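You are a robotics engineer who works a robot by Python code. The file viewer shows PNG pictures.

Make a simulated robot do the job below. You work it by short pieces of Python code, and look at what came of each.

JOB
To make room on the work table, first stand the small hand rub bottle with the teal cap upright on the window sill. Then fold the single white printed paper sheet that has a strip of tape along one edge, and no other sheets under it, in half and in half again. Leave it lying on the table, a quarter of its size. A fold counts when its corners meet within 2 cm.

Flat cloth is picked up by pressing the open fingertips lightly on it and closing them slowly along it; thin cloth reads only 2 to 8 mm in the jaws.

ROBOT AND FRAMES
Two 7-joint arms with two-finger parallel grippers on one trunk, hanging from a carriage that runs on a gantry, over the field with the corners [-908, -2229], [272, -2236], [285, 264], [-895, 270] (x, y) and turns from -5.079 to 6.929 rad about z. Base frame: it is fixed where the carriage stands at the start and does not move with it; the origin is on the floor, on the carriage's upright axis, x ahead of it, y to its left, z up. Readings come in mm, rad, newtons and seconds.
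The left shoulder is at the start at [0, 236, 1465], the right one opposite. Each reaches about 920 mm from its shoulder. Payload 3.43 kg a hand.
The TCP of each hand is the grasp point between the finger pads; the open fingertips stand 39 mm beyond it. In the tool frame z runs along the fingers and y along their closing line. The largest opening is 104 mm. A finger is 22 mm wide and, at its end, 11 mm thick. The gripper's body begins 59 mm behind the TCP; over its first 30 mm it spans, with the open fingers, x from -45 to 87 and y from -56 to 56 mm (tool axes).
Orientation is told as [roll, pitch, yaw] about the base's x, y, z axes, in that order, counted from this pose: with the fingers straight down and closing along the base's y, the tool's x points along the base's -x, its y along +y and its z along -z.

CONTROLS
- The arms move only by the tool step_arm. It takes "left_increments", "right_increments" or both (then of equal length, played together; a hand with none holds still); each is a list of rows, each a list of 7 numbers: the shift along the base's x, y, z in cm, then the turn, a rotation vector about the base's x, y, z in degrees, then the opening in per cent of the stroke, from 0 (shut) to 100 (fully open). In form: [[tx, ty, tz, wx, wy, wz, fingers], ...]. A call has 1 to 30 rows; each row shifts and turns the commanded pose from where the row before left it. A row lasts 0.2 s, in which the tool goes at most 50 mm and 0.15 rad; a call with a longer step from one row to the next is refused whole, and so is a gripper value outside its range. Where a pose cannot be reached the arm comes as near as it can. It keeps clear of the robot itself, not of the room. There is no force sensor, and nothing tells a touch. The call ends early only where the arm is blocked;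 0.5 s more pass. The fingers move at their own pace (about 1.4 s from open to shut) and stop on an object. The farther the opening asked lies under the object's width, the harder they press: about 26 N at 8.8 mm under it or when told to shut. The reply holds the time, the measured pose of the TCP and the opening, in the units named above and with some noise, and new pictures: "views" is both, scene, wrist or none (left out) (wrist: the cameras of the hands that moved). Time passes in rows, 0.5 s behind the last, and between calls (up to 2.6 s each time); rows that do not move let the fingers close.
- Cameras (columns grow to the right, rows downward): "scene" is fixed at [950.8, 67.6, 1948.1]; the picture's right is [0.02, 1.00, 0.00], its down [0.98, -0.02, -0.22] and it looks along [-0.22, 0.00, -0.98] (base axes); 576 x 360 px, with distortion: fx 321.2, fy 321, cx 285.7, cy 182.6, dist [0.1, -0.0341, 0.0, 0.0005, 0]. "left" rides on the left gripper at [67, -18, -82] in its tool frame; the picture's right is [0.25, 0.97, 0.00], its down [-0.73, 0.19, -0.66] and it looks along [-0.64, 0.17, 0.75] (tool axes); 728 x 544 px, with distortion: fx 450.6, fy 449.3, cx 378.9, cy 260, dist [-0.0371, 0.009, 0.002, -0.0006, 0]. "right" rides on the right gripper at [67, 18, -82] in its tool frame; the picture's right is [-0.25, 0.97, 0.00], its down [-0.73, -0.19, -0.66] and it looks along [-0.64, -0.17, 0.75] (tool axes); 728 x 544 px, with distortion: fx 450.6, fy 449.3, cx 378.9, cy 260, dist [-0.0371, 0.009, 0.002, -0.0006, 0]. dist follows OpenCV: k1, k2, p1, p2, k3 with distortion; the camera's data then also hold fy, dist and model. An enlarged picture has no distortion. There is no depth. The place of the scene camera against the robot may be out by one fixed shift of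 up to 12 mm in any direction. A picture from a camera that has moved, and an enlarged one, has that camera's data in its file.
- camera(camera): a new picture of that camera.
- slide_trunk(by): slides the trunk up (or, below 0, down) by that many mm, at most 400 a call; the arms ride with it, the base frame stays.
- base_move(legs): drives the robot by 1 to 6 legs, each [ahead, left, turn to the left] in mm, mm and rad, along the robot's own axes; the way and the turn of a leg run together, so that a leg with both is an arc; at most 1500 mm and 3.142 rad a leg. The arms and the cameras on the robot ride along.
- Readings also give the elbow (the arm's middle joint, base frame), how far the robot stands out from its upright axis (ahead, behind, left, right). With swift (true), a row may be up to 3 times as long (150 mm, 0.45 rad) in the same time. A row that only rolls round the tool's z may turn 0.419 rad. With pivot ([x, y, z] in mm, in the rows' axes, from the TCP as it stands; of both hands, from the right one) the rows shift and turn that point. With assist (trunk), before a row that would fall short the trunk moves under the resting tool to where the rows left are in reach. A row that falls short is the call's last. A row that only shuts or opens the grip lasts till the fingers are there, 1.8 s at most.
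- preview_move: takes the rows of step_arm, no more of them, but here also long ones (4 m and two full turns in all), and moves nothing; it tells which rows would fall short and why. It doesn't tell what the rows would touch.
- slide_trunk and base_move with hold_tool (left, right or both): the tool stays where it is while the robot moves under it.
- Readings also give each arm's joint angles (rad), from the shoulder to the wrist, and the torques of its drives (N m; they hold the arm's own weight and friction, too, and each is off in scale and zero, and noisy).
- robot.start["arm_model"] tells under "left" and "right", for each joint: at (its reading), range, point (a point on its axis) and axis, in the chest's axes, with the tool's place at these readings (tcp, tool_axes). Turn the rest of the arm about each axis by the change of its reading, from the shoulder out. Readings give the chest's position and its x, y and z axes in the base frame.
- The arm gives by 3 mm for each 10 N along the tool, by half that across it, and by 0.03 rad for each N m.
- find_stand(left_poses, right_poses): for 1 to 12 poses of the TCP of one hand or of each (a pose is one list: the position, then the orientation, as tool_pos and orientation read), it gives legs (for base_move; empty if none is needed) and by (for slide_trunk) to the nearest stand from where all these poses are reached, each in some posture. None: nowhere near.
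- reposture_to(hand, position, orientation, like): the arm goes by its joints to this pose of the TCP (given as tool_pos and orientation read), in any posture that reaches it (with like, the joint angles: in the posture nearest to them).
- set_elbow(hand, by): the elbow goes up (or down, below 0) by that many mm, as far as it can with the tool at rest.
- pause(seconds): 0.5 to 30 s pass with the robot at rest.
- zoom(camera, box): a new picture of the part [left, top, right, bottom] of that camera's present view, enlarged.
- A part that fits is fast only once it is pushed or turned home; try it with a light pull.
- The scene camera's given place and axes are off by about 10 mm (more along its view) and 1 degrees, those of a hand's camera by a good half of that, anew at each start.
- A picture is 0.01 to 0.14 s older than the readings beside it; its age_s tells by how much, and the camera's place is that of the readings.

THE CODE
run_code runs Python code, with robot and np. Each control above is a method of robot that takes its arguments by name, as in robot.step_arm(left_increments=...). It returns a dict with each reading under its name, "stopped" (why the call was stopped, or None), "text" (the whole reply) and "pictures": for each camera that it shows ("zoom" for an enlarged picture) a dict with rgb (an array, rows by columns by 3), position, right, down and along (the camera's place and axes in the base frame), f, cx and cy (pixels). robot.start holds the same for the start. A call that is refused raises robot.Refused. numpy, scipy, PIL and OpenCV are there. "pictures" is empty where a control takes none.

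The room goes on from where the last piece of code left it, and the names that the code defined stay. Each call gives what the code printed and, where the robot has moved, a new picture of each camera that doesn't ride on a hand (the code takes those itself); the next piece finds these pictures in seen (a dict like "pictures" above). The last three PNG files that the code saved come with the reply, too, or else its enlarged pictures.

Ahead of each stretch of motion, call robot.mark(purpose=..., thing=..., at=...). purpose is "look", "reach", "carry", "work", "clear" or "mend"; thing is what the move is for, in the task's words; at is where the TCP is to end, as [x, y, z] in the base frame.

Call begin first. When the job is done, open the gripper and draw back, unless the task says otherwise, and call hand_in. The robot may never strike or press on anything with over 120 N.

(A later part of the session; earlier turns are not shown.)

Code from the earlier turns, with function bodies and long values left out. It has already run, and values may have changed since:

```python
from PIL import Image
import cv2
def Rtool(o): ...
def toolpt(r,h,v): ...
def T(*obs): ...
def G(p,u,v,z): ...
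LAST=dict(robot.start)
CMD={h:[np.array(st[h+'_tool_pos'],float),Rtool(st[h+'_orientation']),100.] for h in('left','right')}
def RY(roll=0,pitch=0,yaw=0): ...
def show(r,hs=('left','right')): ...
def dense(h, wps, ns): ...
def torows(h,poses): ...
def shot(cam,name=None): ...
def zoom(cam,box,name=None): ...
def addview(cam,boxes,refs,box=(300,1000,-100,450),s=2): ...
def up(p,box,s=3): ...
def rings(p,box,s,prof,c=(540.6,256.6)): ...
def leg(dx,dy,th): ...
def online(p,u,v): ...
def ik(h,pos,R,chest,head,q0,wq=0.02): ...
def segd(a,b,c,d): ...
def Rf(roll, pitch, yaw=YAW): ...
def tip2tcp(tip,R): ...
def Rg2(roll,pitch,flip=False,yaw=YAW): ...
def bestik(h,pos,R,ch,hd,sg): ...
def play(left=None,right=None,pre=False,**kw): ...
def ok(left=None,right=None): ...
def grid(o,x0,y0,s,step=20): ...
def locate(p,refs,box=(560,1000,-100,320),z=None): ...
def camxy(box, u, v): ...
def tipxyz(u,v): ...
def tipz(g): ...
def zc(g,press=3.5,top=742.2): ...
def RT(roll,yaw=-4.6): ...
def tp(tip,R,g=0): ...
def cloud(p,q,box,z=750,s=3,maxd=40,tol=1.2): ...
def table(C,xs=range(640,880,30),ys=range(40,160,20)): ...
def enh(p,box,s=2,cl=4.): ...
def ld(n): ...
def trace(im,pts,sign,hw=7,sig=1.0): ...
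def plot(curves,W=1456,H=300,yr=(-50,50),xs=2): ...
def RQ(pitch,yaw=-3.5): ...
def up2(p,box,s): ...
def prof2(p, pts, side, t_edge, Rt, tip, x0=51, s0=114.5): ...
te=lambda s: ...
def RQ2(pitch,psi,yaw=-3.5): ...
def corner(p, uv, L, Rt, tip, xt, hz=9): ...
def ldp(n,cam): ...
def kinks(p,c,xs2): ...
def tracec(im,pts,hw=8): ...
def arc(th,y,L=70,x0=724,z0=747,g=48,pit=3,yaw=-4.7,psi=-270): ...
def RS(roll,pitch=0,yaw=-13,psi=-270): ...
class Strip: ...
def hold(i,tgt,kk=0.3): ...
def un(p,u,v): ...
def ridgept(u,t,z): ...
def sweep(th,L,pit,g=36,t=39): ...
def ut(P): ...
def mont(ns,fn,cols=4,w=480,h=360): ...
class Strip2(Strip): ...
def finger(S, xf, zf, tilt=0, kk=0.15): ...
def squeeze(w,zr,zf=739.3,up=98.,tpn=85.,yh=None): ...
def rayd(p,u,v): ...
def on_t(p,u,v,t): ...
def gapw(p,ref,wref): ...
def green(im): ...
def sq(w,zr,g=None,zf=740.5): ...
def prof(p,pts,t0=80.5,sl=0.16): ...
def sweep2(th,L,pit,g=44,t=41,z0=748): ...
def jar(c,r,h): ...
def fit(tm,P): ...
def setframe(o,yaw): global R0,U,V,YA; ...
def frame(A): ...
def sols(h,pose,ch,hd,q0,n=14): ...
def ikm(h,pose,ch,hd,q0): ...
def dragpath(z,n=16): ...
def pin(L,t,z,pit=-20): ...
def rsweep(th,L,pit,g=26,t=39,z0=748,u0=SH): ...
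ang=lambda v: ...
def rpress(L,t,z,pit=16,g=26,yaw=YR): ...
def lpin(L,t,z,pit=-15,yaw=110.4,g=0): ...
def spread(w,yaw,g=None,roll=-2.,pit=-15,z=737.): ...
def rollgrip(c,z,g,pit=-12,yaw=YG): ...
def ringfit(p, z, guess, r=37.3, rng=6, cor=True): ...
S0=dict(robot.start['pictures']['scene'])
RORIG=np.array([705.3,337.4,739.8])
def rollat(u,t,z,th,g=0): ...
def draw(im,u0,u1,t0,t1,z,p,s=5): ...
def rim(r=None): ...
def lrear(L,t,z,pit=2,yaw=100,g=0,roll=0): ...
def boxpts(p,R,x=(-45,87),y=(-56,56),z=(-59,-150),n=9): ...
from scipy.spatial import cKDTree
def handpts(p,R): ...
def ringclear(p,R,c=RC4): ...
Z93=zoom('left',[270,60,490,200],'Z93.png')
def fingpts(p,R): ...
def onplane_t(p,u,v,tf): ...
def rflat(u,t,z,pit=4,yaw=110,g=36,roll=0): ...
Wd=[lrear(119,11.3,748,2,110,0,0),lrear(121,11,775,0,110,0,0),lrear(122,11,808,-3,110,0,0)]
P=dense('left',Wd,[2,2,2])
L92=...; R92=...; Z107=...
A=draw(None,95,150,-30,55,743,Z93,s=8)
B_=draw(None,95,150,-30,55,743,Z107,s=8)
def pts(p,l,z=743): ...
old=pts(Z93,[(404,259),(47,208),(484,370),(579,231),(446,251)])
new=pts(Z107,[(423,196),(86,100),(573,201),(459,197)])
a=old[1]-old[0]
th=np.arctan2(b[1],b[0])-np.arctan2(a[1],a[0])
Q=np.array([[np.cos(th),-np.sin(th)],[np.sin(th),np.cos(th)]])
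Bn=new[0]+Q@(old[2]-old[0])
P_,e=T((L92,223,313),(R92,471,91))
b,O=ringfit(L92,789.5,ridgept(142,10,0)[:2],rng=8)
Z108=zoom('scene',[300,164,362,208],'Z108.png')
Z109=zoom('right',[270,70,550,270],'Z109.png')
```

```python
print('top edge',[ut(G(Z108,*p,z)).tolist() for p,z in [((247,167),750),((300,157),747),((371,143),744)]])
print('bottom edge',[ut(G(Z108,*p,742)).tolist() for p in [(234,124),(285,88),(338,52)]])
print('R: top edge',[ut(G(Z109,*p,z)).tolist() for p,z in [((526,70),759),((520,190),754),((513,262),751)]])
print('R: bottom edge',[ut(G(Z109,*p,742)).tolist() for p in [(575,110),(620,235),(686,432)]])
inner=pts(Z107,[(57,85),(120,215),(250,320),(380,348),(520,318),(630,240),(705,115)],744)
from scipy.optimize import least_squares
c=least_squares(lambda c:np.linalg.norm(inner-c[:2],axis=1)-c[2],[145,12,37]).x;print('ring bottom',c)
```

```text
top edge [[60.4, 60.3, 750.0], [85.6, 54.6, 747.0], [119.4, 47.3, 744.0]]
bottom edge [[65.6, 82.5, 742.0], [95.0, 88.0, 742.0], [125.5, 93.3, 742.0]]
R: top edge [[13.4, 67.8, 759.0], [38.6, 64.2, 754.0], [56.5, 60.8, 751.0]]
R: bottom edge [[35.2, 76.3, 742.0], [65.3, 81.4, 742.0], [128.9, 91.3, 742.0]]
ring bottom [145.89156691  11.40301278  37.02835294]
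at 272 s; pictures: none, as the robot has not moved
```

```python
pn=rpress(58,77.5,737.5,pit=15,g=0,yaw=95)
PR=dense('right',[rpress(30,62,800,pit=14,g=10,yaw=100),rpress(55,78,775,pit=15,g=0,yaw=95),rpress(58,78,752,pit=15,g=0,yaw=95),pn],[3,3,2,3])
PL=dense('left',[lrear(124,13,790,0,112,0,0),lrear(122.5,13.5,765,1.5,113,0,0),lrear(122,13.5,749,1.5,113,0,0)],[4,4,3])
print([float(round(cKDTree(handpts(*a[:2])).query(handpts(*b[:2]))[0].min(),1)) for a,b in zip(PR,PL)])
robot.mark(purpose='reach',thing='paper sheet (pin the lower half, reach the top half)',at=[float(v) for v in pn[0]])
if ok(left=PL,right=PR):
    r=play(left=PL,right=PR)
    print(ut(toolpt(LAST,'right',(10,0,20.5))),[ut(toolpt(LAST,'left',v)).tolist() for v in [(-10,-11,20.5),(-10,11,20.5)]])
    R93=shot('right','R93.png');L93=shot('left','L93.png');Z110=zoom('left',[230,130,510,300],'Z110.png')
```

```text
[52.5, 40.6, 31.6, 22.8, 17.4, 15.8, 14.5, 13.8, 13.7, 13.5, 13.2]
every row is in reach
t 274.6 stopped None base [268.5, 191.9, 0.012] chest [267.3, 188.9, 1262.2]
left [728.8, 303.7, 769.1] [ -0.1   1.8 -67.1] w 0.1 elbow [371.6, 400.4, 974.7] q [-0.27 -0.01  0.5   1.21  2.39  2.12  1.5 ] tau [-0.27, 13.18, 14.14, 11.4, 0.07, 0.12, -0.28]
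right [699.2, 217.4, 762.8] [ -0.2 -15.2  95.2] w 0.0 elbow [363.6, -1.6, 962.9] q [-0.44  0.06  0.31  1.32  2.76  1.94  1.32] tau [-1.05, 13.22, 11.8, 7.44, -0.03, -0.3, -0.02]
[ 59.1  77.5 740.4] [[121.7, 26.3, 748.3], [121.6, 4.3, 748.3]]
at 275 s; pictures: scene, R93.png, L93.png, Z110.png
```

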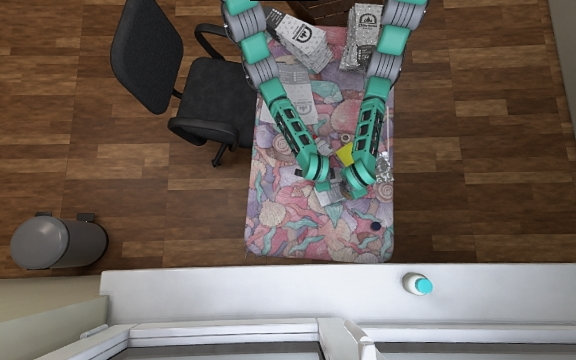

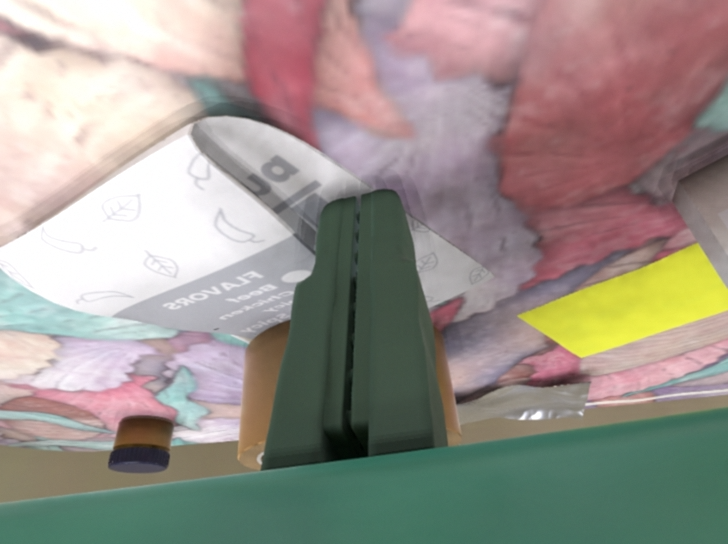

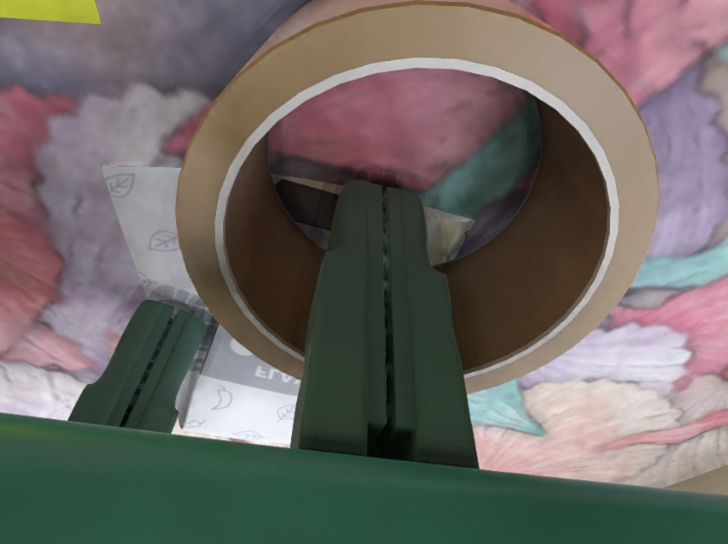

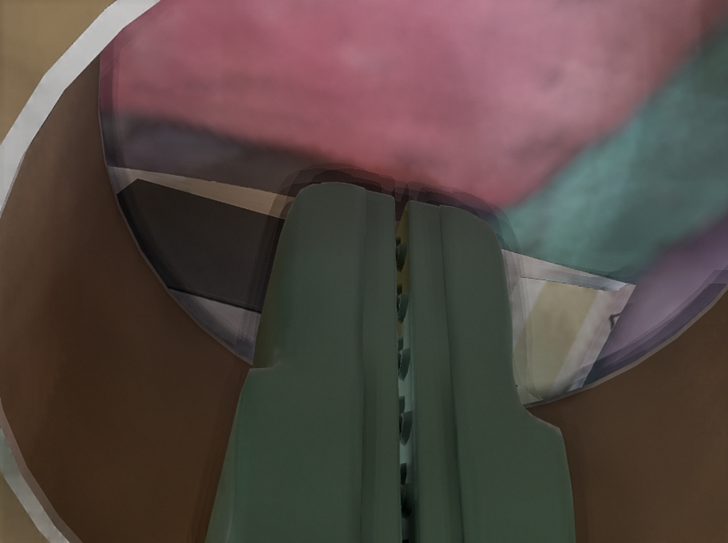

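```python
w1=lrear(121.7,13.8,739.5,2,113,0,0);w2=lrear(127.2,9.3,739.5,2,113,0,0)
P=dense('left',[w1,w2],[3,4])
robot.mark(purpose='work',thing='paper sheet (draw the corners together)',at=[float(v) for v in w2[0]])
if ok(left=P):
    r=play(left=P)
    print([ut(toolpt(LAST,'left',v)).tolist() for v in [(-10,-11,20.5),(-10,11,20.5)]]);print(r['right_tool_pos'], r['right_joint torques'])
    R94=shot('right','R94.png');Z111=zoom('left',[230,130,510,300],'Z111.png')
    A=draw(None,105,150,-30,55,742.5,Z110,s=8);B_=draw(None,105,150,-30,55,742.5,Z111,s=8)
    Image.fromarray(np.hstack([A,B_])).save('o.png')
```

```text
every row is in reach
t 276.3 stopped None base [268.5, 191.9, 0.012] chest [267.6, 188.7, 1262.1]
left [733.3, 308.6, 762.1] [ -0.1   1.7 -67.2] w 0.1 elbow [369.5, 396.1, 972.9] q [-0.26 -0.    0.48  1.2   2.4   2.1   1.51] tau [0.89, 10.83, 11.49, 9.42, -0.92, -0.32, -0.26]
[[124.4, 20.3, 741.3], [124.3, -1.7, 741.3]]
[699.7, 217.6, 762.8] [-0.56, 12.81, 11.65, 7.47, -0.19, -0.2, -0.03]
at 276 s; pictures: scene, R94.png, Z111.png, o.png
```

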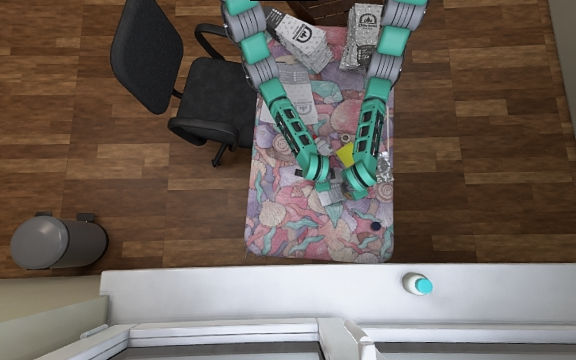

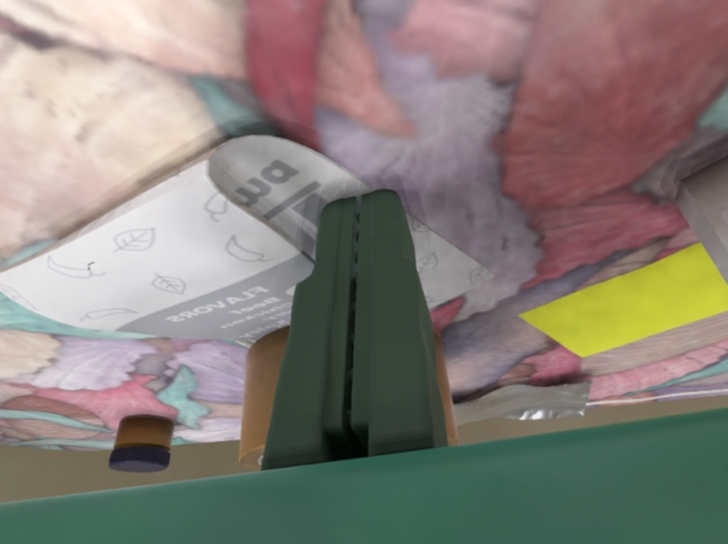

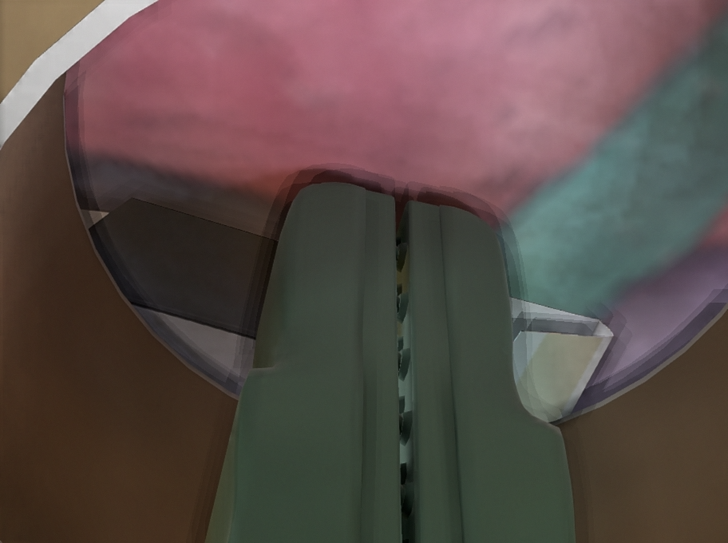

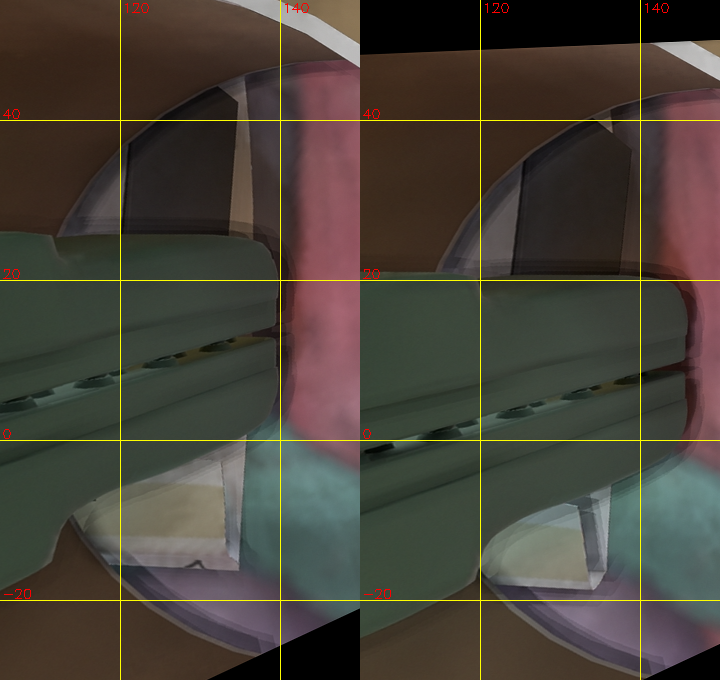

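```python
hv=rflat(20,29,788)
PR=dense('right',[rpress(58,79.5,762,pit=15,g=0,yaw=95),rpress(50,76,792,pit=13,g=8,yaw=98),hv],[2,2,4])
PL=dense('left',[lrear(126.5,10.5,733.5,2,113,0,0),lrear(126.5,10.5,733.5,2,113,0,0)],[3,5])
robot.mark(purpose='reach',thing='paper sheet (spine of the second fold)',at=[float(v) for v in hv[0]])
if ok(left=PL,right=PR):
    r=play(left=PL,right=PR)
    R95=shot('right','R95.png');Z112=zoom('left',[230,130,510,300],'Z112.png');L95=shot('left','L95.png')
    print([ut(toolpt(LAST,'left',v)).tolist() for v in [(-10,-11,20.5),(-10,11,20.5)]])
```

```text
every row is in reach
t 278.8 stopped None base [268.5, 191.9, 0.012] chest [267.7, 189.4, 1262.1]
left [734.5, 309.8, 762.4] [  0.3   1.5 -67.1] w 0.1 elbow [369.5, 396.1, 972.9] q [-0.26 -0.    0.48  1.2   2.41  2.09  1.52] tau [-1.09, 7.03, 7.57, 6.78, 0.13, -0.28, -0.19]
right [759.3, 195.6, 815.6] [  0.   -4.1 110.2] w 36.6 elbow [421.0, 21.5, 999.1] q [-0.42  0.26  0.38  1.12  2.45  2.17  0.9 ] tau [-1.19, 19.5, 16.26, 10.01, 0.2, -0.02, 0.03]
[[125.0, 18.5, 741.6], [124.9, -3.5, 741.7]]
at 279 s; pictures: scene, R95.png, Z112.png, L95.png
```

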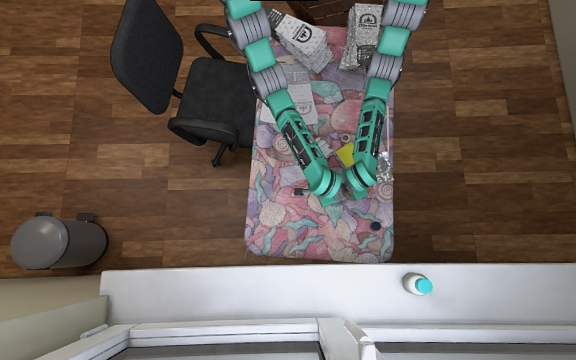

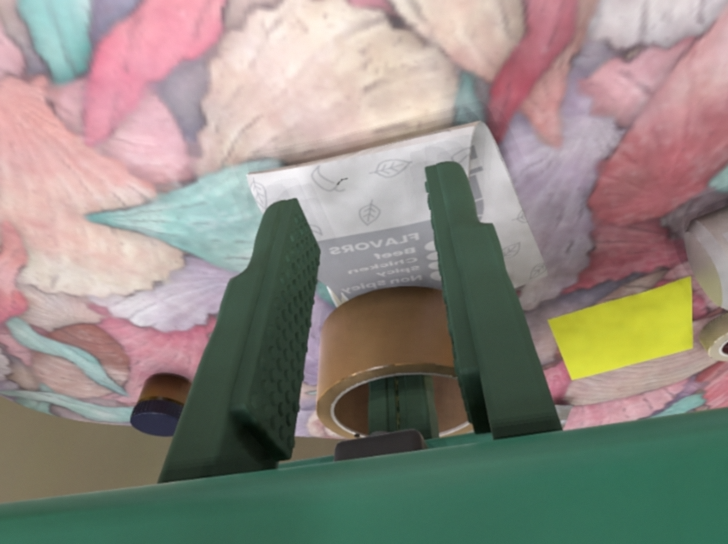

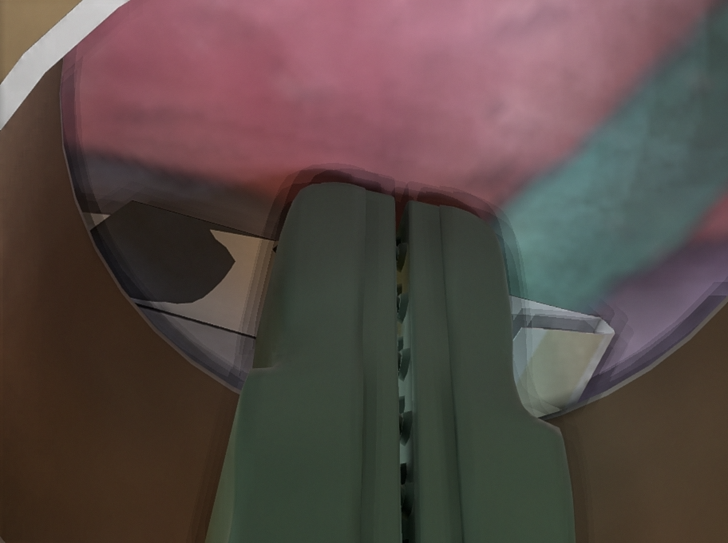

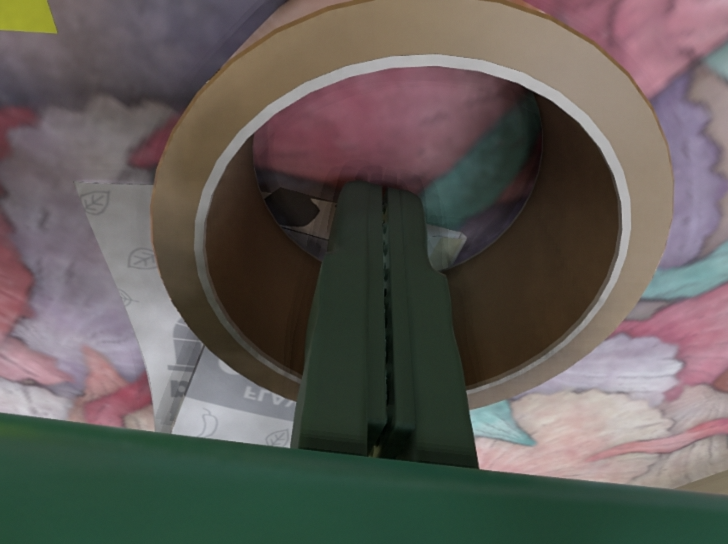

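```python
for z in (757,762,768,774): print(z,'open',ut(G(R95,247,175,z)),'fold',ut(G(R95,472,135,z)))
Wd=[rflat(20,28.5,773),rflat(16.5,28.5,762),rflat(14,28.5,751),rflat(13,28.5,742)]
P=dense('right',Wd,[1,2,2,3])
robot.mark(purpose='work',thing='paper sheet (crease the second fold)',at=[float(v) for v in Wd[-1][0]])
if ok(right=P):
    r=play(right=P)
    R96=shot('right','R96.png');L96=shot('left','L96.png');Z113=zoom('left',[230,130,510,300],'Z113.png')
    print([ut(toolpt(LAST,'right',v)).tolist() for v in [(10,-24,27),(10,24,27),(-10,-24,27),(-10,24,27)]])
    print(r['left_tool_pos'],r['left_joint torques'])
```

```text
757 open [ 17.1 -18.2 757. ] fold [ 27.1  62.7 757. ]
762 open [ 14.4 -15.6 762. ] fold [ 24.1  62.3 762. ]
768 open [ 11.2 -12.5 768. ] fold [ 20.4  61.8 768. ]
774 open [  8.   -9.5 774. ] fold [ 16.8  61.4 774. ]
every row is in reach
t 280.7 stopped None base [268.5, 191.9, 0.012] chest [267.9, 189.3, 1262.1]
right [765.3, 188.4, 772.5] [ -0.2  -4.2 110.2] w 36.6 elbow [421.4, 21.3, 992.6] q [-0.41  0.29  0.3   1.06  2.54  2.02  0.97] tau [-0.46, 16.43, 12.98, 7.8, -0.06, -0.32, 0.04]
[[1.4, 3.1, 744.9], [3.8, 51.0, 744.8], [21.4, 2.1, 746.4], [23.7, 50.0, 746.2]]
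[734.8, 309.5, 762.4] [-0.32, 7.12, 7.61, 6.88, -0.08, -0.35, -0.16]
at 281 s; pictures: scene, R96.png, L96.png, Z113.png
```

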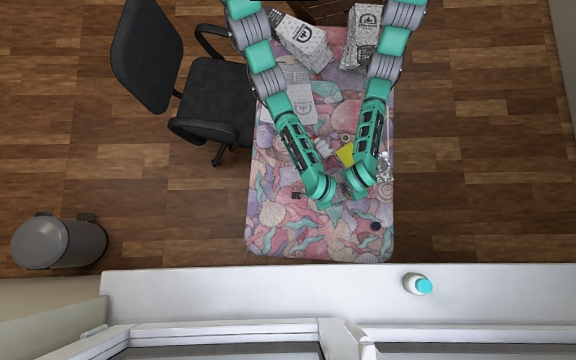

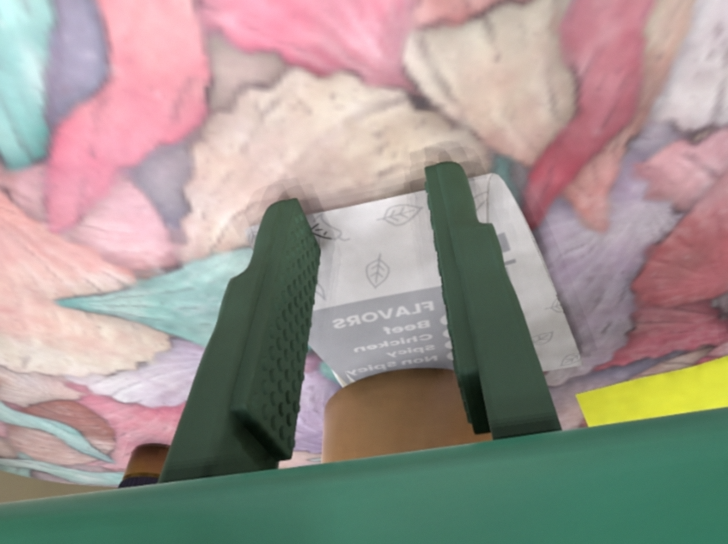

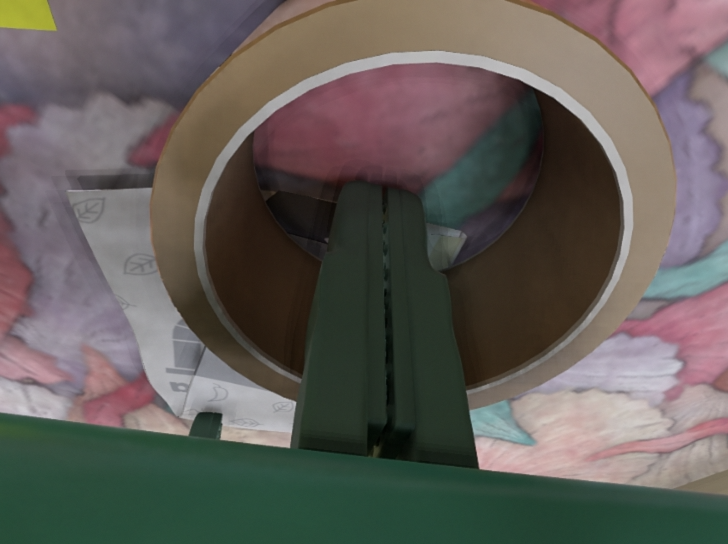

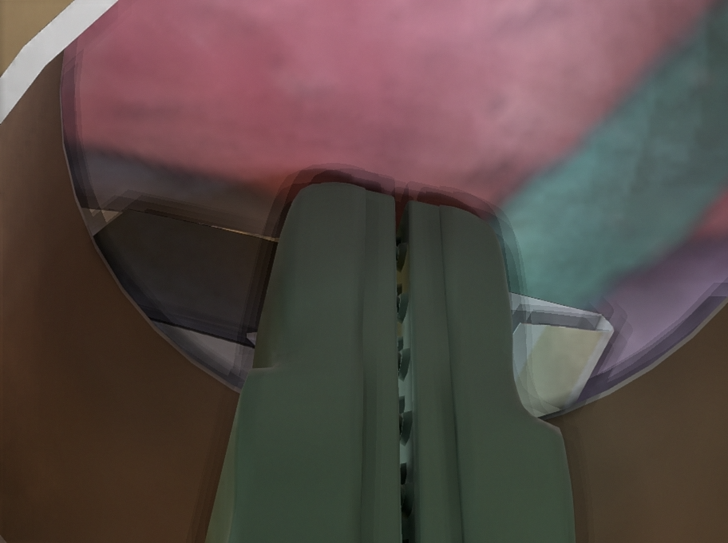

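```python
w=rflat(13,29.5,735.5)
robot.mark(purpose='work',thing='paper sheet (crease the second fold)',at=[float(v) for v in w[0]])
r=play(right=dense('right',[w,w],[2,1]))
print([ut(toolpt(LAST,'right',v)).tolist() for v in [(10,-24,27),(10,24,27),(-10,-24,27),(-10,24,27)]])
R97=shot('right','R97.png')
Wd=[rflat(13,28.5,746),rflat(14.5,28.5,758),rflat(14,28.5,778,pit=6),rflat(-8,26,815,pit=13)]
P=dense('right',Wd,[2,2,1,2])
robot.mark(purpose='clear',thing='paper sheet (spine of the second fold)',at=[float(v) for v in Wd[-1][0]])
if ok(right=P):
    r=play(right=P)
    R98=shot('right','R98.png');L98=shot('left','L98.png')
    print(r['left_tool_pos'],r['left_joint torques'])
```

```text
t 281.4 stopped None base [268.5, 191.9, 0.012] chest [267.9, 189.2, 1262.2]
right [766.2, 188.2, 769.0] [ -0.2  -4.5 110.4] w 36.6 elbow [422.4, 23.6, 992.8] q [-0.4   0.29  0.29  1.06  2.56  2.    0.97] tau [-0.39, 14.08, 9.57, 4.86, -0.33, -0.92, 0.07]
[[1.1, 2.3, 741.4], [3.4, 50.2, 741.2], [21.0, 1.3, 743.0], [23.3, 49.3, 742.8]]
every row is in reach
t 283.2 stopped None base [268.5, 191.9, 0.012] chest [267.8, 189.2, 1262.1]
right [774.4, 166.5, 842.0] [-1.000e-01 -1.280e+01  1.101e+02] w 36.6 elbow [434.0, 3.4, 1002.5] q [-0.3   0.26  0.41  1.13  2.56  2.26  0.77] tau [-0.89, 20.67, 16.53, 9.59, 0.29, 0.27, -0.05]
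[734.7, 309.5, 762.4] [-0.81, 6.97, 6.93, 6.09, -0.19, -0.24, -0.21]
at 283 s; pictures: scene, R97.png, R98.png, L98.png
```

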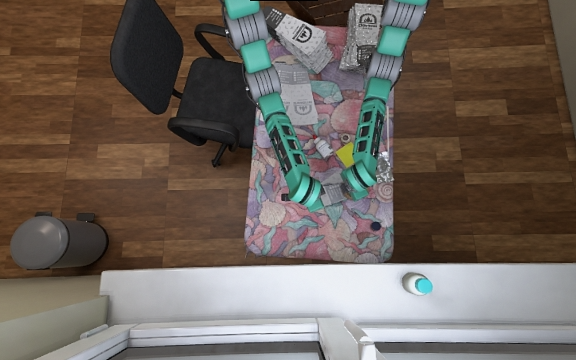

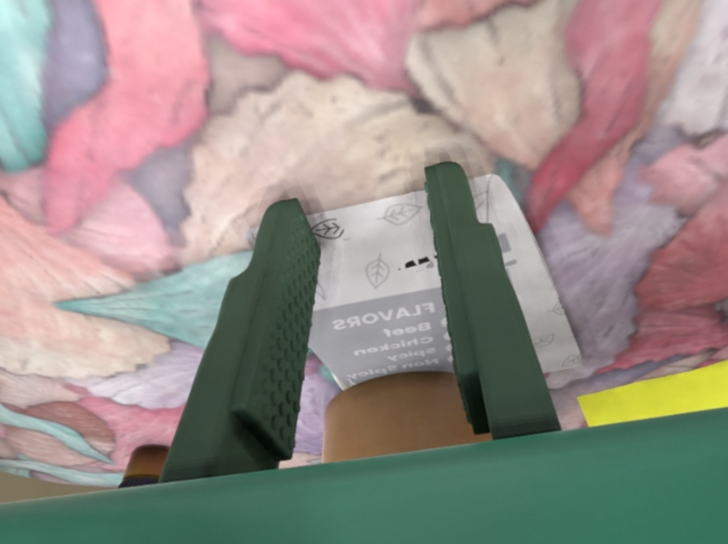

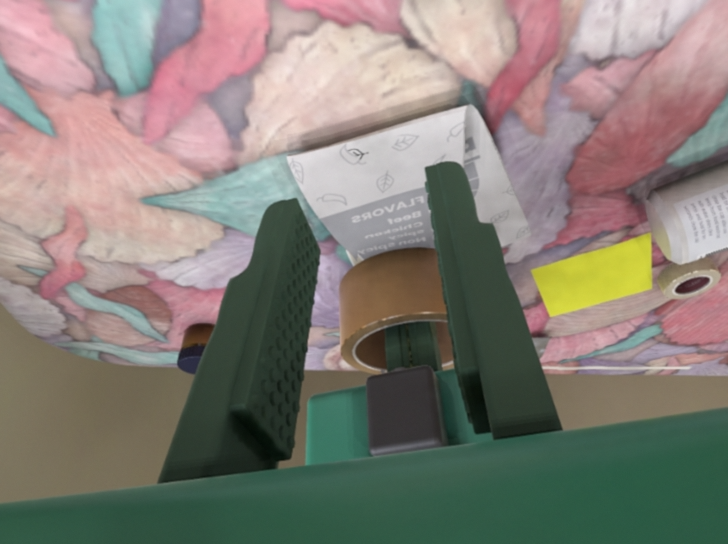

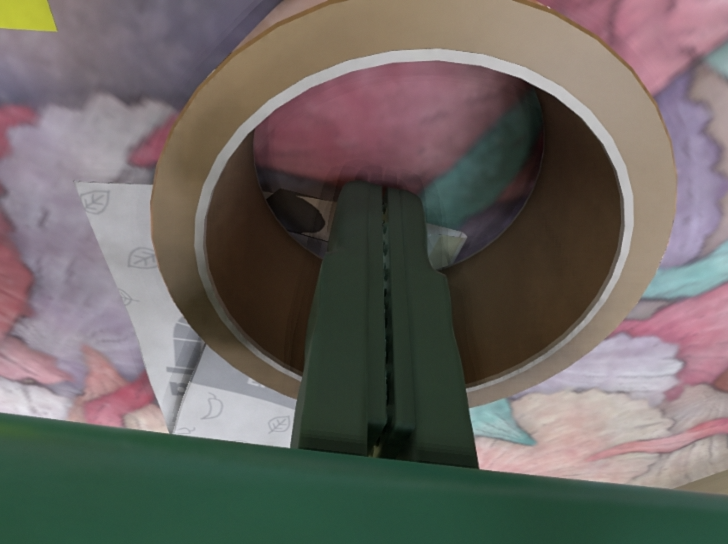

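```python
Wd=[lrear(125.6,8.6,742,2,113,0,0),lrear(126,8.3,750,2,113,0,0),lrear(128,8,778,0,112,0,0),lrear(129,8,810,-3,111,0,0)]
P=dense('left',Wd,[2,1,2,2])
robot.mark(purpose='clear',thing='paper sheet (top half, inside the ring of the roll)',at=[float(v) for v in Wd[-1][0]])
if ok(left=P):
    r=play(left=P)
    L99=shot('left','L99.png');R99=shot('right','R99.png');Z114=zoom('left',[270,70,490,220],'Z114.png')
```

```text
every row is in reach
t 285.1 stopped None base [268.5, 191.9, 0.012] chest [267.3, 189.0, 1262.0]
left [732.2, 314.8, 830.7] [ -0.2  -2.8 -69. ] w 0.1 elbow [366.7, 403.8, 980.4] q [-0.22 -0.08  0.61  1.31  2.35  2.29  1.33] tau [-0.6, 13.37, 14.15, 10.92, 0.17, 0.11, -0.29]
at 285 s; pictures: scene, L99.png, R99.png, Z114.png
```

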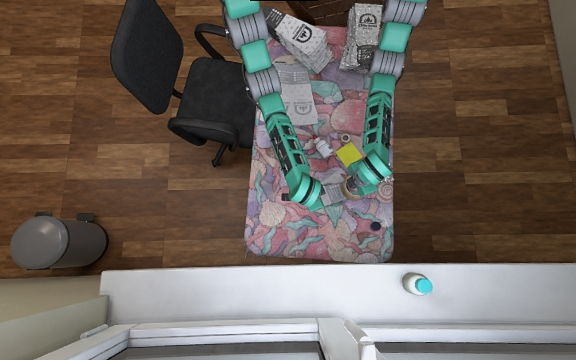

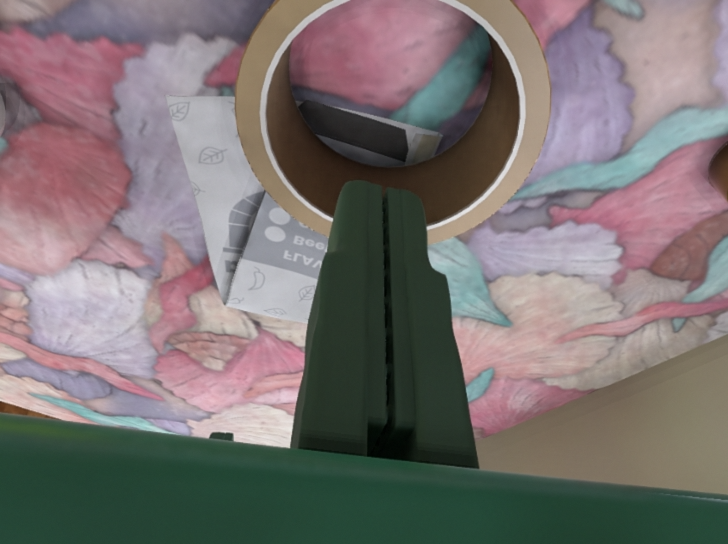

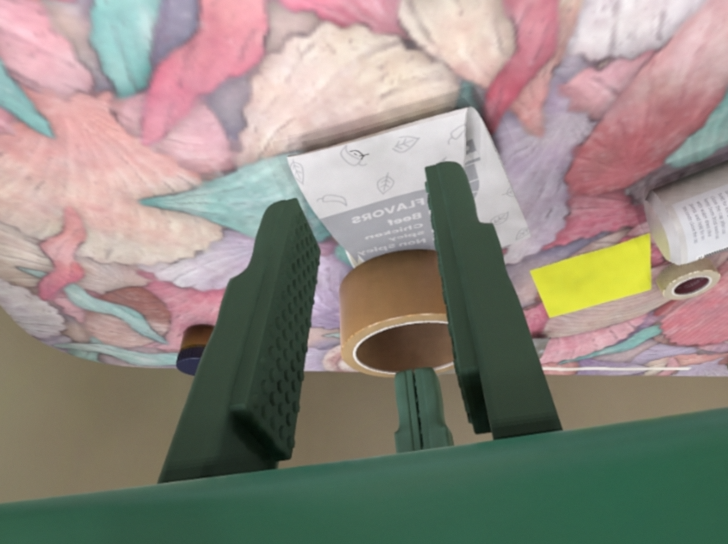

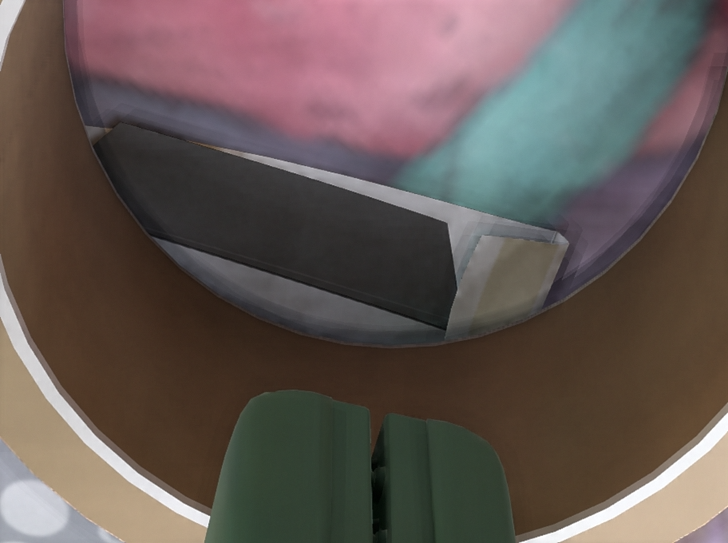

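```python
def gapfrom(p,tabc,tabm,Dpx,z=743):
    new=pts(p,[tabc,tabm,Dpx],z)
    a=old[1]-old[0];b=new[1]-new[0];th=np.arctan2(b[1],b[0])-np.arctan2(a[1],a[0]);Q=np.array([[np.cos(th),-np.sin(th)],[np.sin(th),np.cos(th)]])
    Bn=new[0]+Q@(old[2]-old[0]);print('tab',new[0],'len',round(np.linalg.norm(b),1),'turn',round(np.degrees(th),1),'B',Bn.round(1),'D',new[2],'B-D',(new[2]-Bn).round(1),round(np.linalg.norm(new[2]-Bn),1),'tab-D',round(np.linalg.norm(new[2]-new[0]),1))
gapfrom(Z114,(447,222),(118,123),(568,240))
P_,e=T((L99,225,305),(R99,466,109));print('fold end',ut(P_),e)
inner=pts(Z114,[(65,30),(88,135),(150,235),(270,322),(400,348),(540,312),(650,222),(715,110)],744)
c=least_squares(lambda c:np.linalg.norm(inner-c[:2],axis=1)-c[2],[150,10,37]).x;print('ring bottom',c,np.linalg.norm((ridgept(c[0],c[1],0)-RORIG)[:2]))
b,O=ringfit(L99,790,ridgept(152,8,0)[:2],rng=8);print('ring top',b,ut([b[1],b[2],790]),np.linalg.norm(b[1:]-RORIG[:2]))
draw('o.png',100,160,-30,55,743,Z114,s=8)
Z115=zoom('scene',[300,164,362,208],'Z115.png')
Z116=zoom('right',[270,80,550,280],'Z116.png')
```

```text
tab [133.7  -4.9] len 41.0 turn 0.9 B [120.1 -15.7] D [134.7 -20.2] B-D [14.6 -4.5] 15.3 tab-D 15.3
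fold end [ 16.7  64.5 753.1] [1.0, 1.0]
ring bottom [151.74968713   5.86946901  37.11922986] 26.425204932202245
ring top [ 84.   727.54 328.84] [154.7   6.6 790. ] 23.830467893014614
at 285 s; pictures: o.png, Z115.png, Z116.png
```

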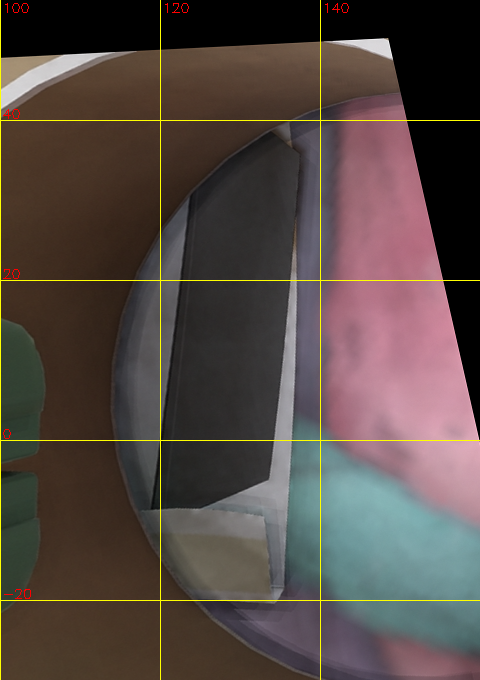

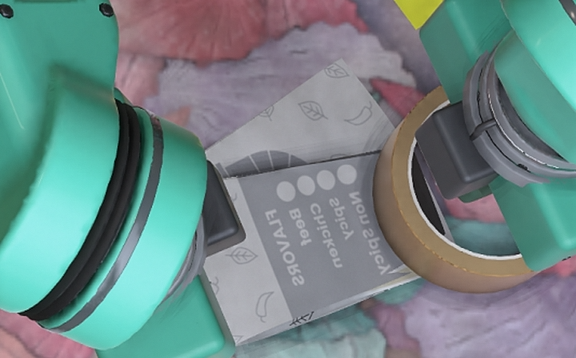

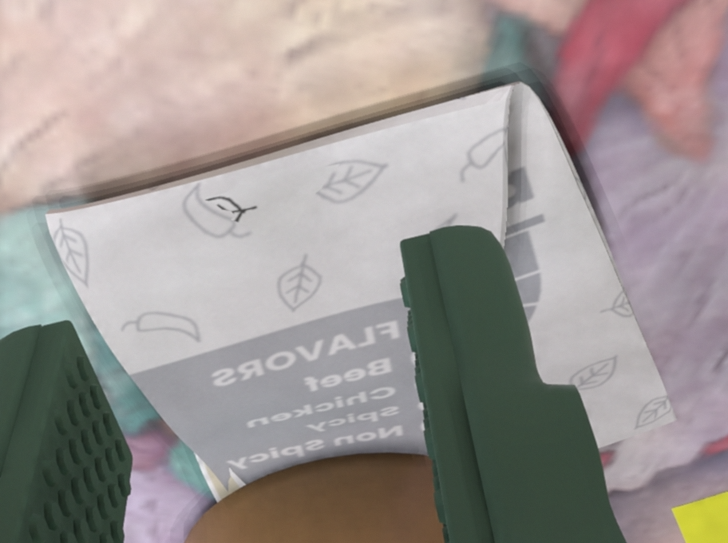

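```python
r=robot.pause(seconds=15); LAST.update(r)
Z117=zoom('left',[270,70,490,220],'Z117.png');Z118=zoom('right',[270,80,550,280],'Z118.png')
def shift(a,b,box):
    x0,y0,x1,y1=box
    A=cv2.cvtColor(np.ascontiguousarray(a['rgb']).astype(np.uint8),cv2.COLOR_RGB2GRAY);B=cv2.cvtColor(np.ascontiguousarray(b['rgb']).astype(np.uint8),cv2.COLOR_RGB2GRAY)
    m=cv2.matchTemplate(B[max(y0-30,0):y1+30,max(x0-30,0):x1+30],A[y0:y1,x0:x1],cv2.TM_CCOEFF_NORMED);_,v,_,l=cv2.minMaxLoc(m)
    return (l[0]-min(30,x0),l[1]-min(30,y0),round(v,2))
print('tab',shift(Z114,Z117,(415,200,465,250)),'D',shift(Z114,Z117,(535,215,590,270)),'table',shift(Z114,Z117,(400,60,560,160)),'ring',shift(Z114,Z117,(40,40,110,110)))
print('ridge',shift(Z116,Z118,(470,60,560,130)),shift(Z116,Z118,(35,190,110,260)),'roll',shift(Z116,Z118,(220,440,400,500)))
```

```text
tab (0, 1, 0.99) D (0, 1, 0.97) table (0, 0, 1.0) ring (-2, -1, 0.99)
ridge (0, 1, 1.0) (0, 1, 1.0) roll (0, 1, 1.0)
at 300 s; pictures: scene, Z117.png, Z118.png
```

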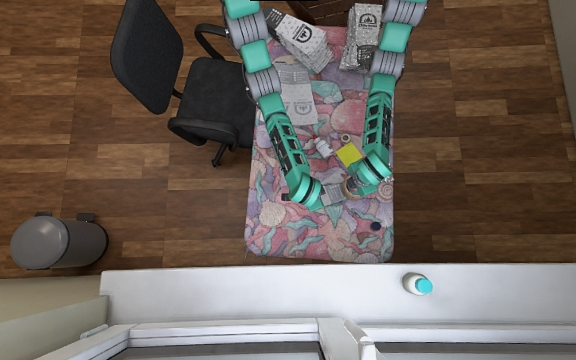

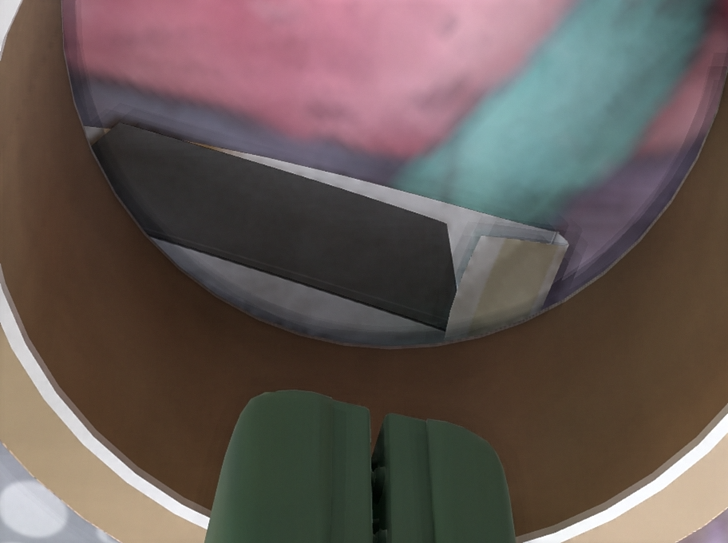

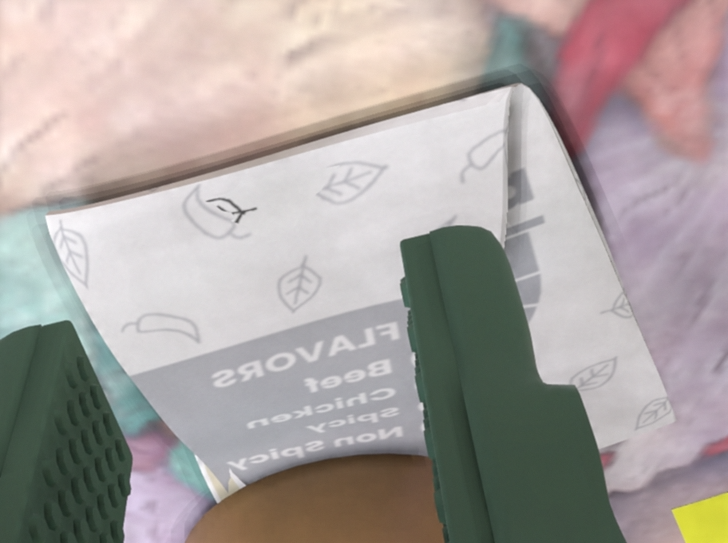

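```python
pl,Rl,_=CMD['left'];pr_,Rr_,_=CMD['right']
WL=[(pl+np.array([-8,4,45]),Rl,15),(pl+np.array([-130,50,160]),RS(0,-8,108,-180),100)]
WR=[(pr_+np.array([-8,-8,42]),Rr_,45),(pr_+np.array([-150,-110,150]),RS(0,10,95,0),100)]
PL=dense('left',WL,[2,6]);PR=dense('right',WR,[2,6])
robot.mark(purpose='clear',thing='folded paper sheet',at=[float(v) for v in WL[-1][0]])
if ok(left=PL,right=PR):
    r=play(left=PL,right=PR)
    Sf=shot('scene');Z119=zoom('scene',[306,166,376,212],'Z119.png');Z120=zoom('scene',[395,262,445,304],'Z120.png')
    a=np.ascontiguousarray(robot.start['pictures']['scene']['rgb']).astype(np.uint8)[0:310,220:460];b=np.ascontiguousarray(Sf['rgb']).astype(np.uint8)[0:310,220:460]
    Image.fromarray(cv2.resize(np.hstack([a,b]),None,fx=3,fy=3,interpolation=cv2.INTER_CUBIC)).save('cmp.png')
```

```text
every row is in reach
t 302.8 stopped None base [268.5, 191.9, 0.012] chest [268.4, 189.8, 1263.3]
left [604.3, 362.7, 989.7] [ -0.1  -8.  -71.9] w 103.8 elbow [254.0, 427.4, 1037.4] q [-0.11 -0.86  1.37  1.61  1.97  2.88  0.75] tau [-0.75, 5.85, 13.42, 10.7, 0.23, 0.12, -0.16]
right [626.0, 55.8, 989.5] [ -0.2 -10.1  94.9] w 104.1 elbow [284.7, -42.8, 1043.8] q [-0.17 -0.76  1.44  1.41  2.02  2.88  0.45] tau [-0.89, 8.97, 15.55, 8.98, 0.24, 0.21, -0.01]
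at 303 s; pictures: scene, Z119.png, Z120.png, cmp.png
```

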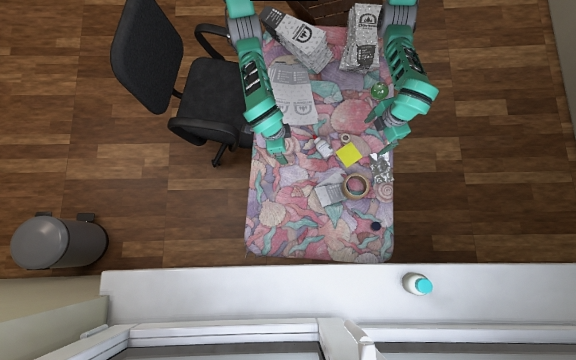

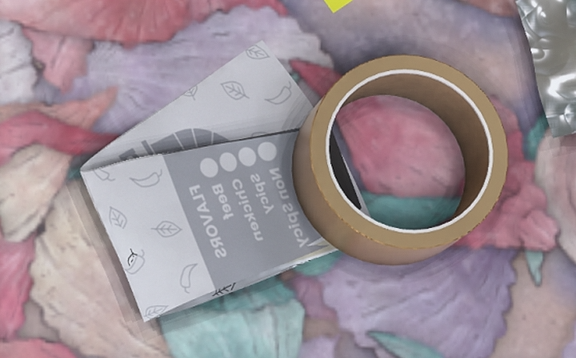

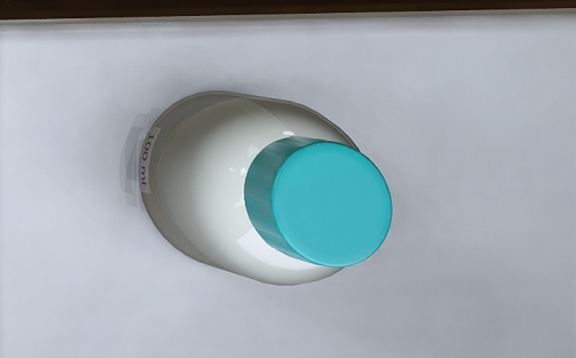

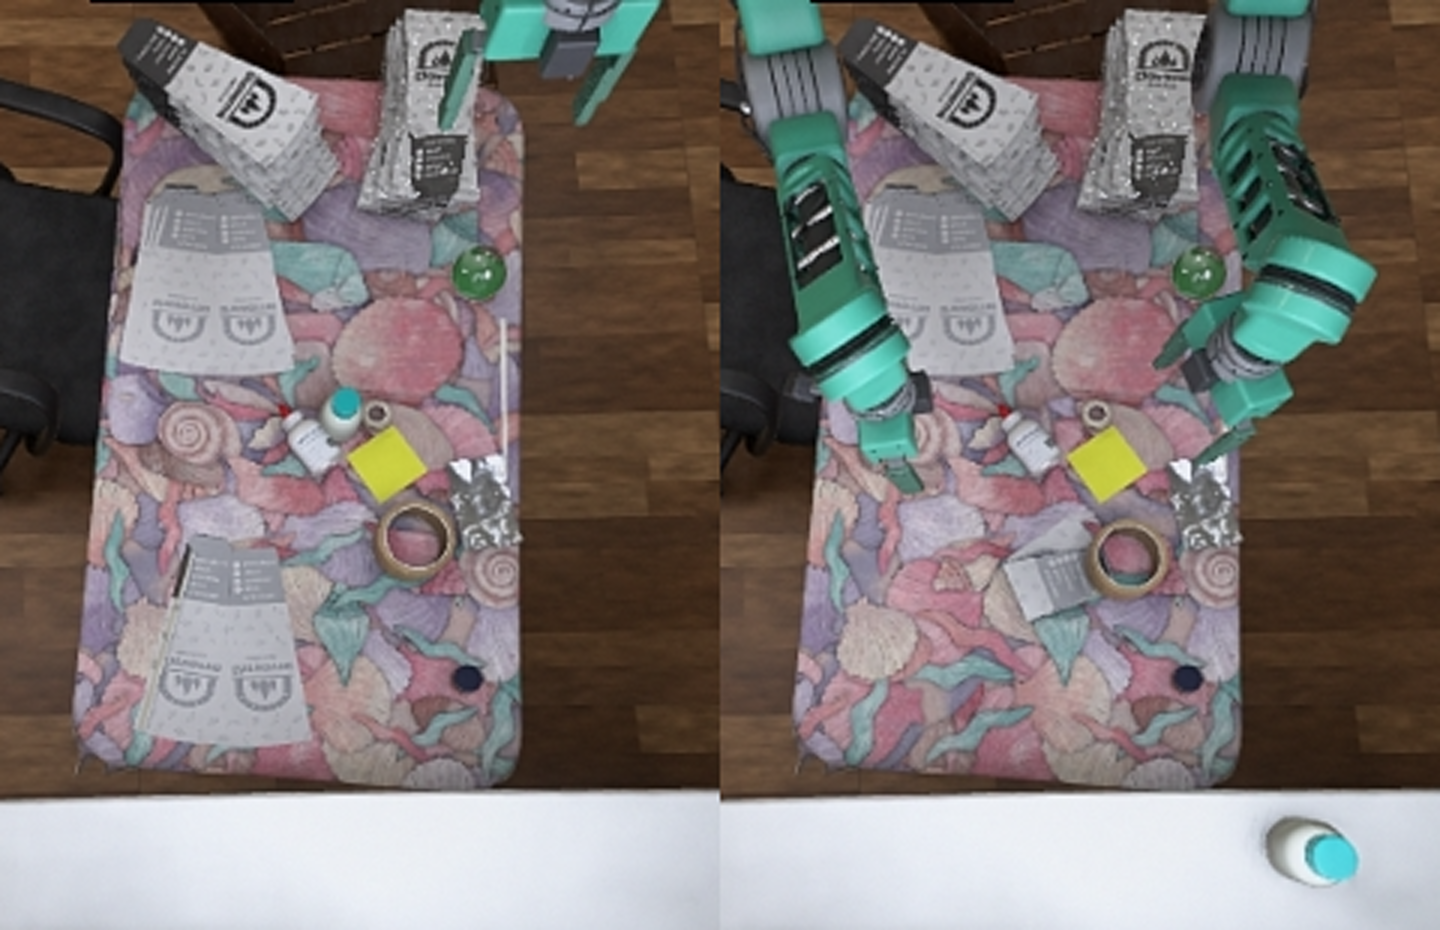

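```python
b,O=ringfit(Z119,790.5,(727,327),rng=8);print('roll',b,'moved',np.linalg.norm(b[1:]-RORIG[:2]).round(1))
N_=G(Z119,262,41,742);F_=G(Z119,81,168,754);O_=G(Z119,144,322,752)
M_=ridgept(124.5,38,744);D_=ridgept(134.7,-20.2,742)
print('N',ut(N_),'fold end',ut(F_),'open end',ut(O_),'M-N',np.linalg.norm(M_-N_).round(1))
q=np.array([N_,F_,O_,D_])[:,:2];ar=.5*abs(np.sum(q[:,0]*np.roll(q[:,1],-1)-q[:,1]*np.roll(q[:,0],-1)))
s=np.array([G(S0,220+u/3,v/3,741) for u,v in [(186,540),(276,548),(311,738),(228,746),(142,734)]])[:,:2];a0=.5*abs(np.sum(s[:,0]*np.roll(s[:,1],-1)-s[:,1]*np.roll(s[:,0],-1)))
print('area',ar.round(),'start',a0.round(),'ratio',round(ar/a0,2))
```

```text
roll [121.69 729.25 326.75] moved 26.2
N [125.3  89.6 742. ] fold end [ 14.7  67.5 754. ] open end [  9.9 -12.4 752. ] M-N 51.6
area 11182.0 start 39645.0 ratio 0.28
at 303 s; pictures: none, as the robot has not moved
```

Request:
hand_in()

```text
Handed in.
```

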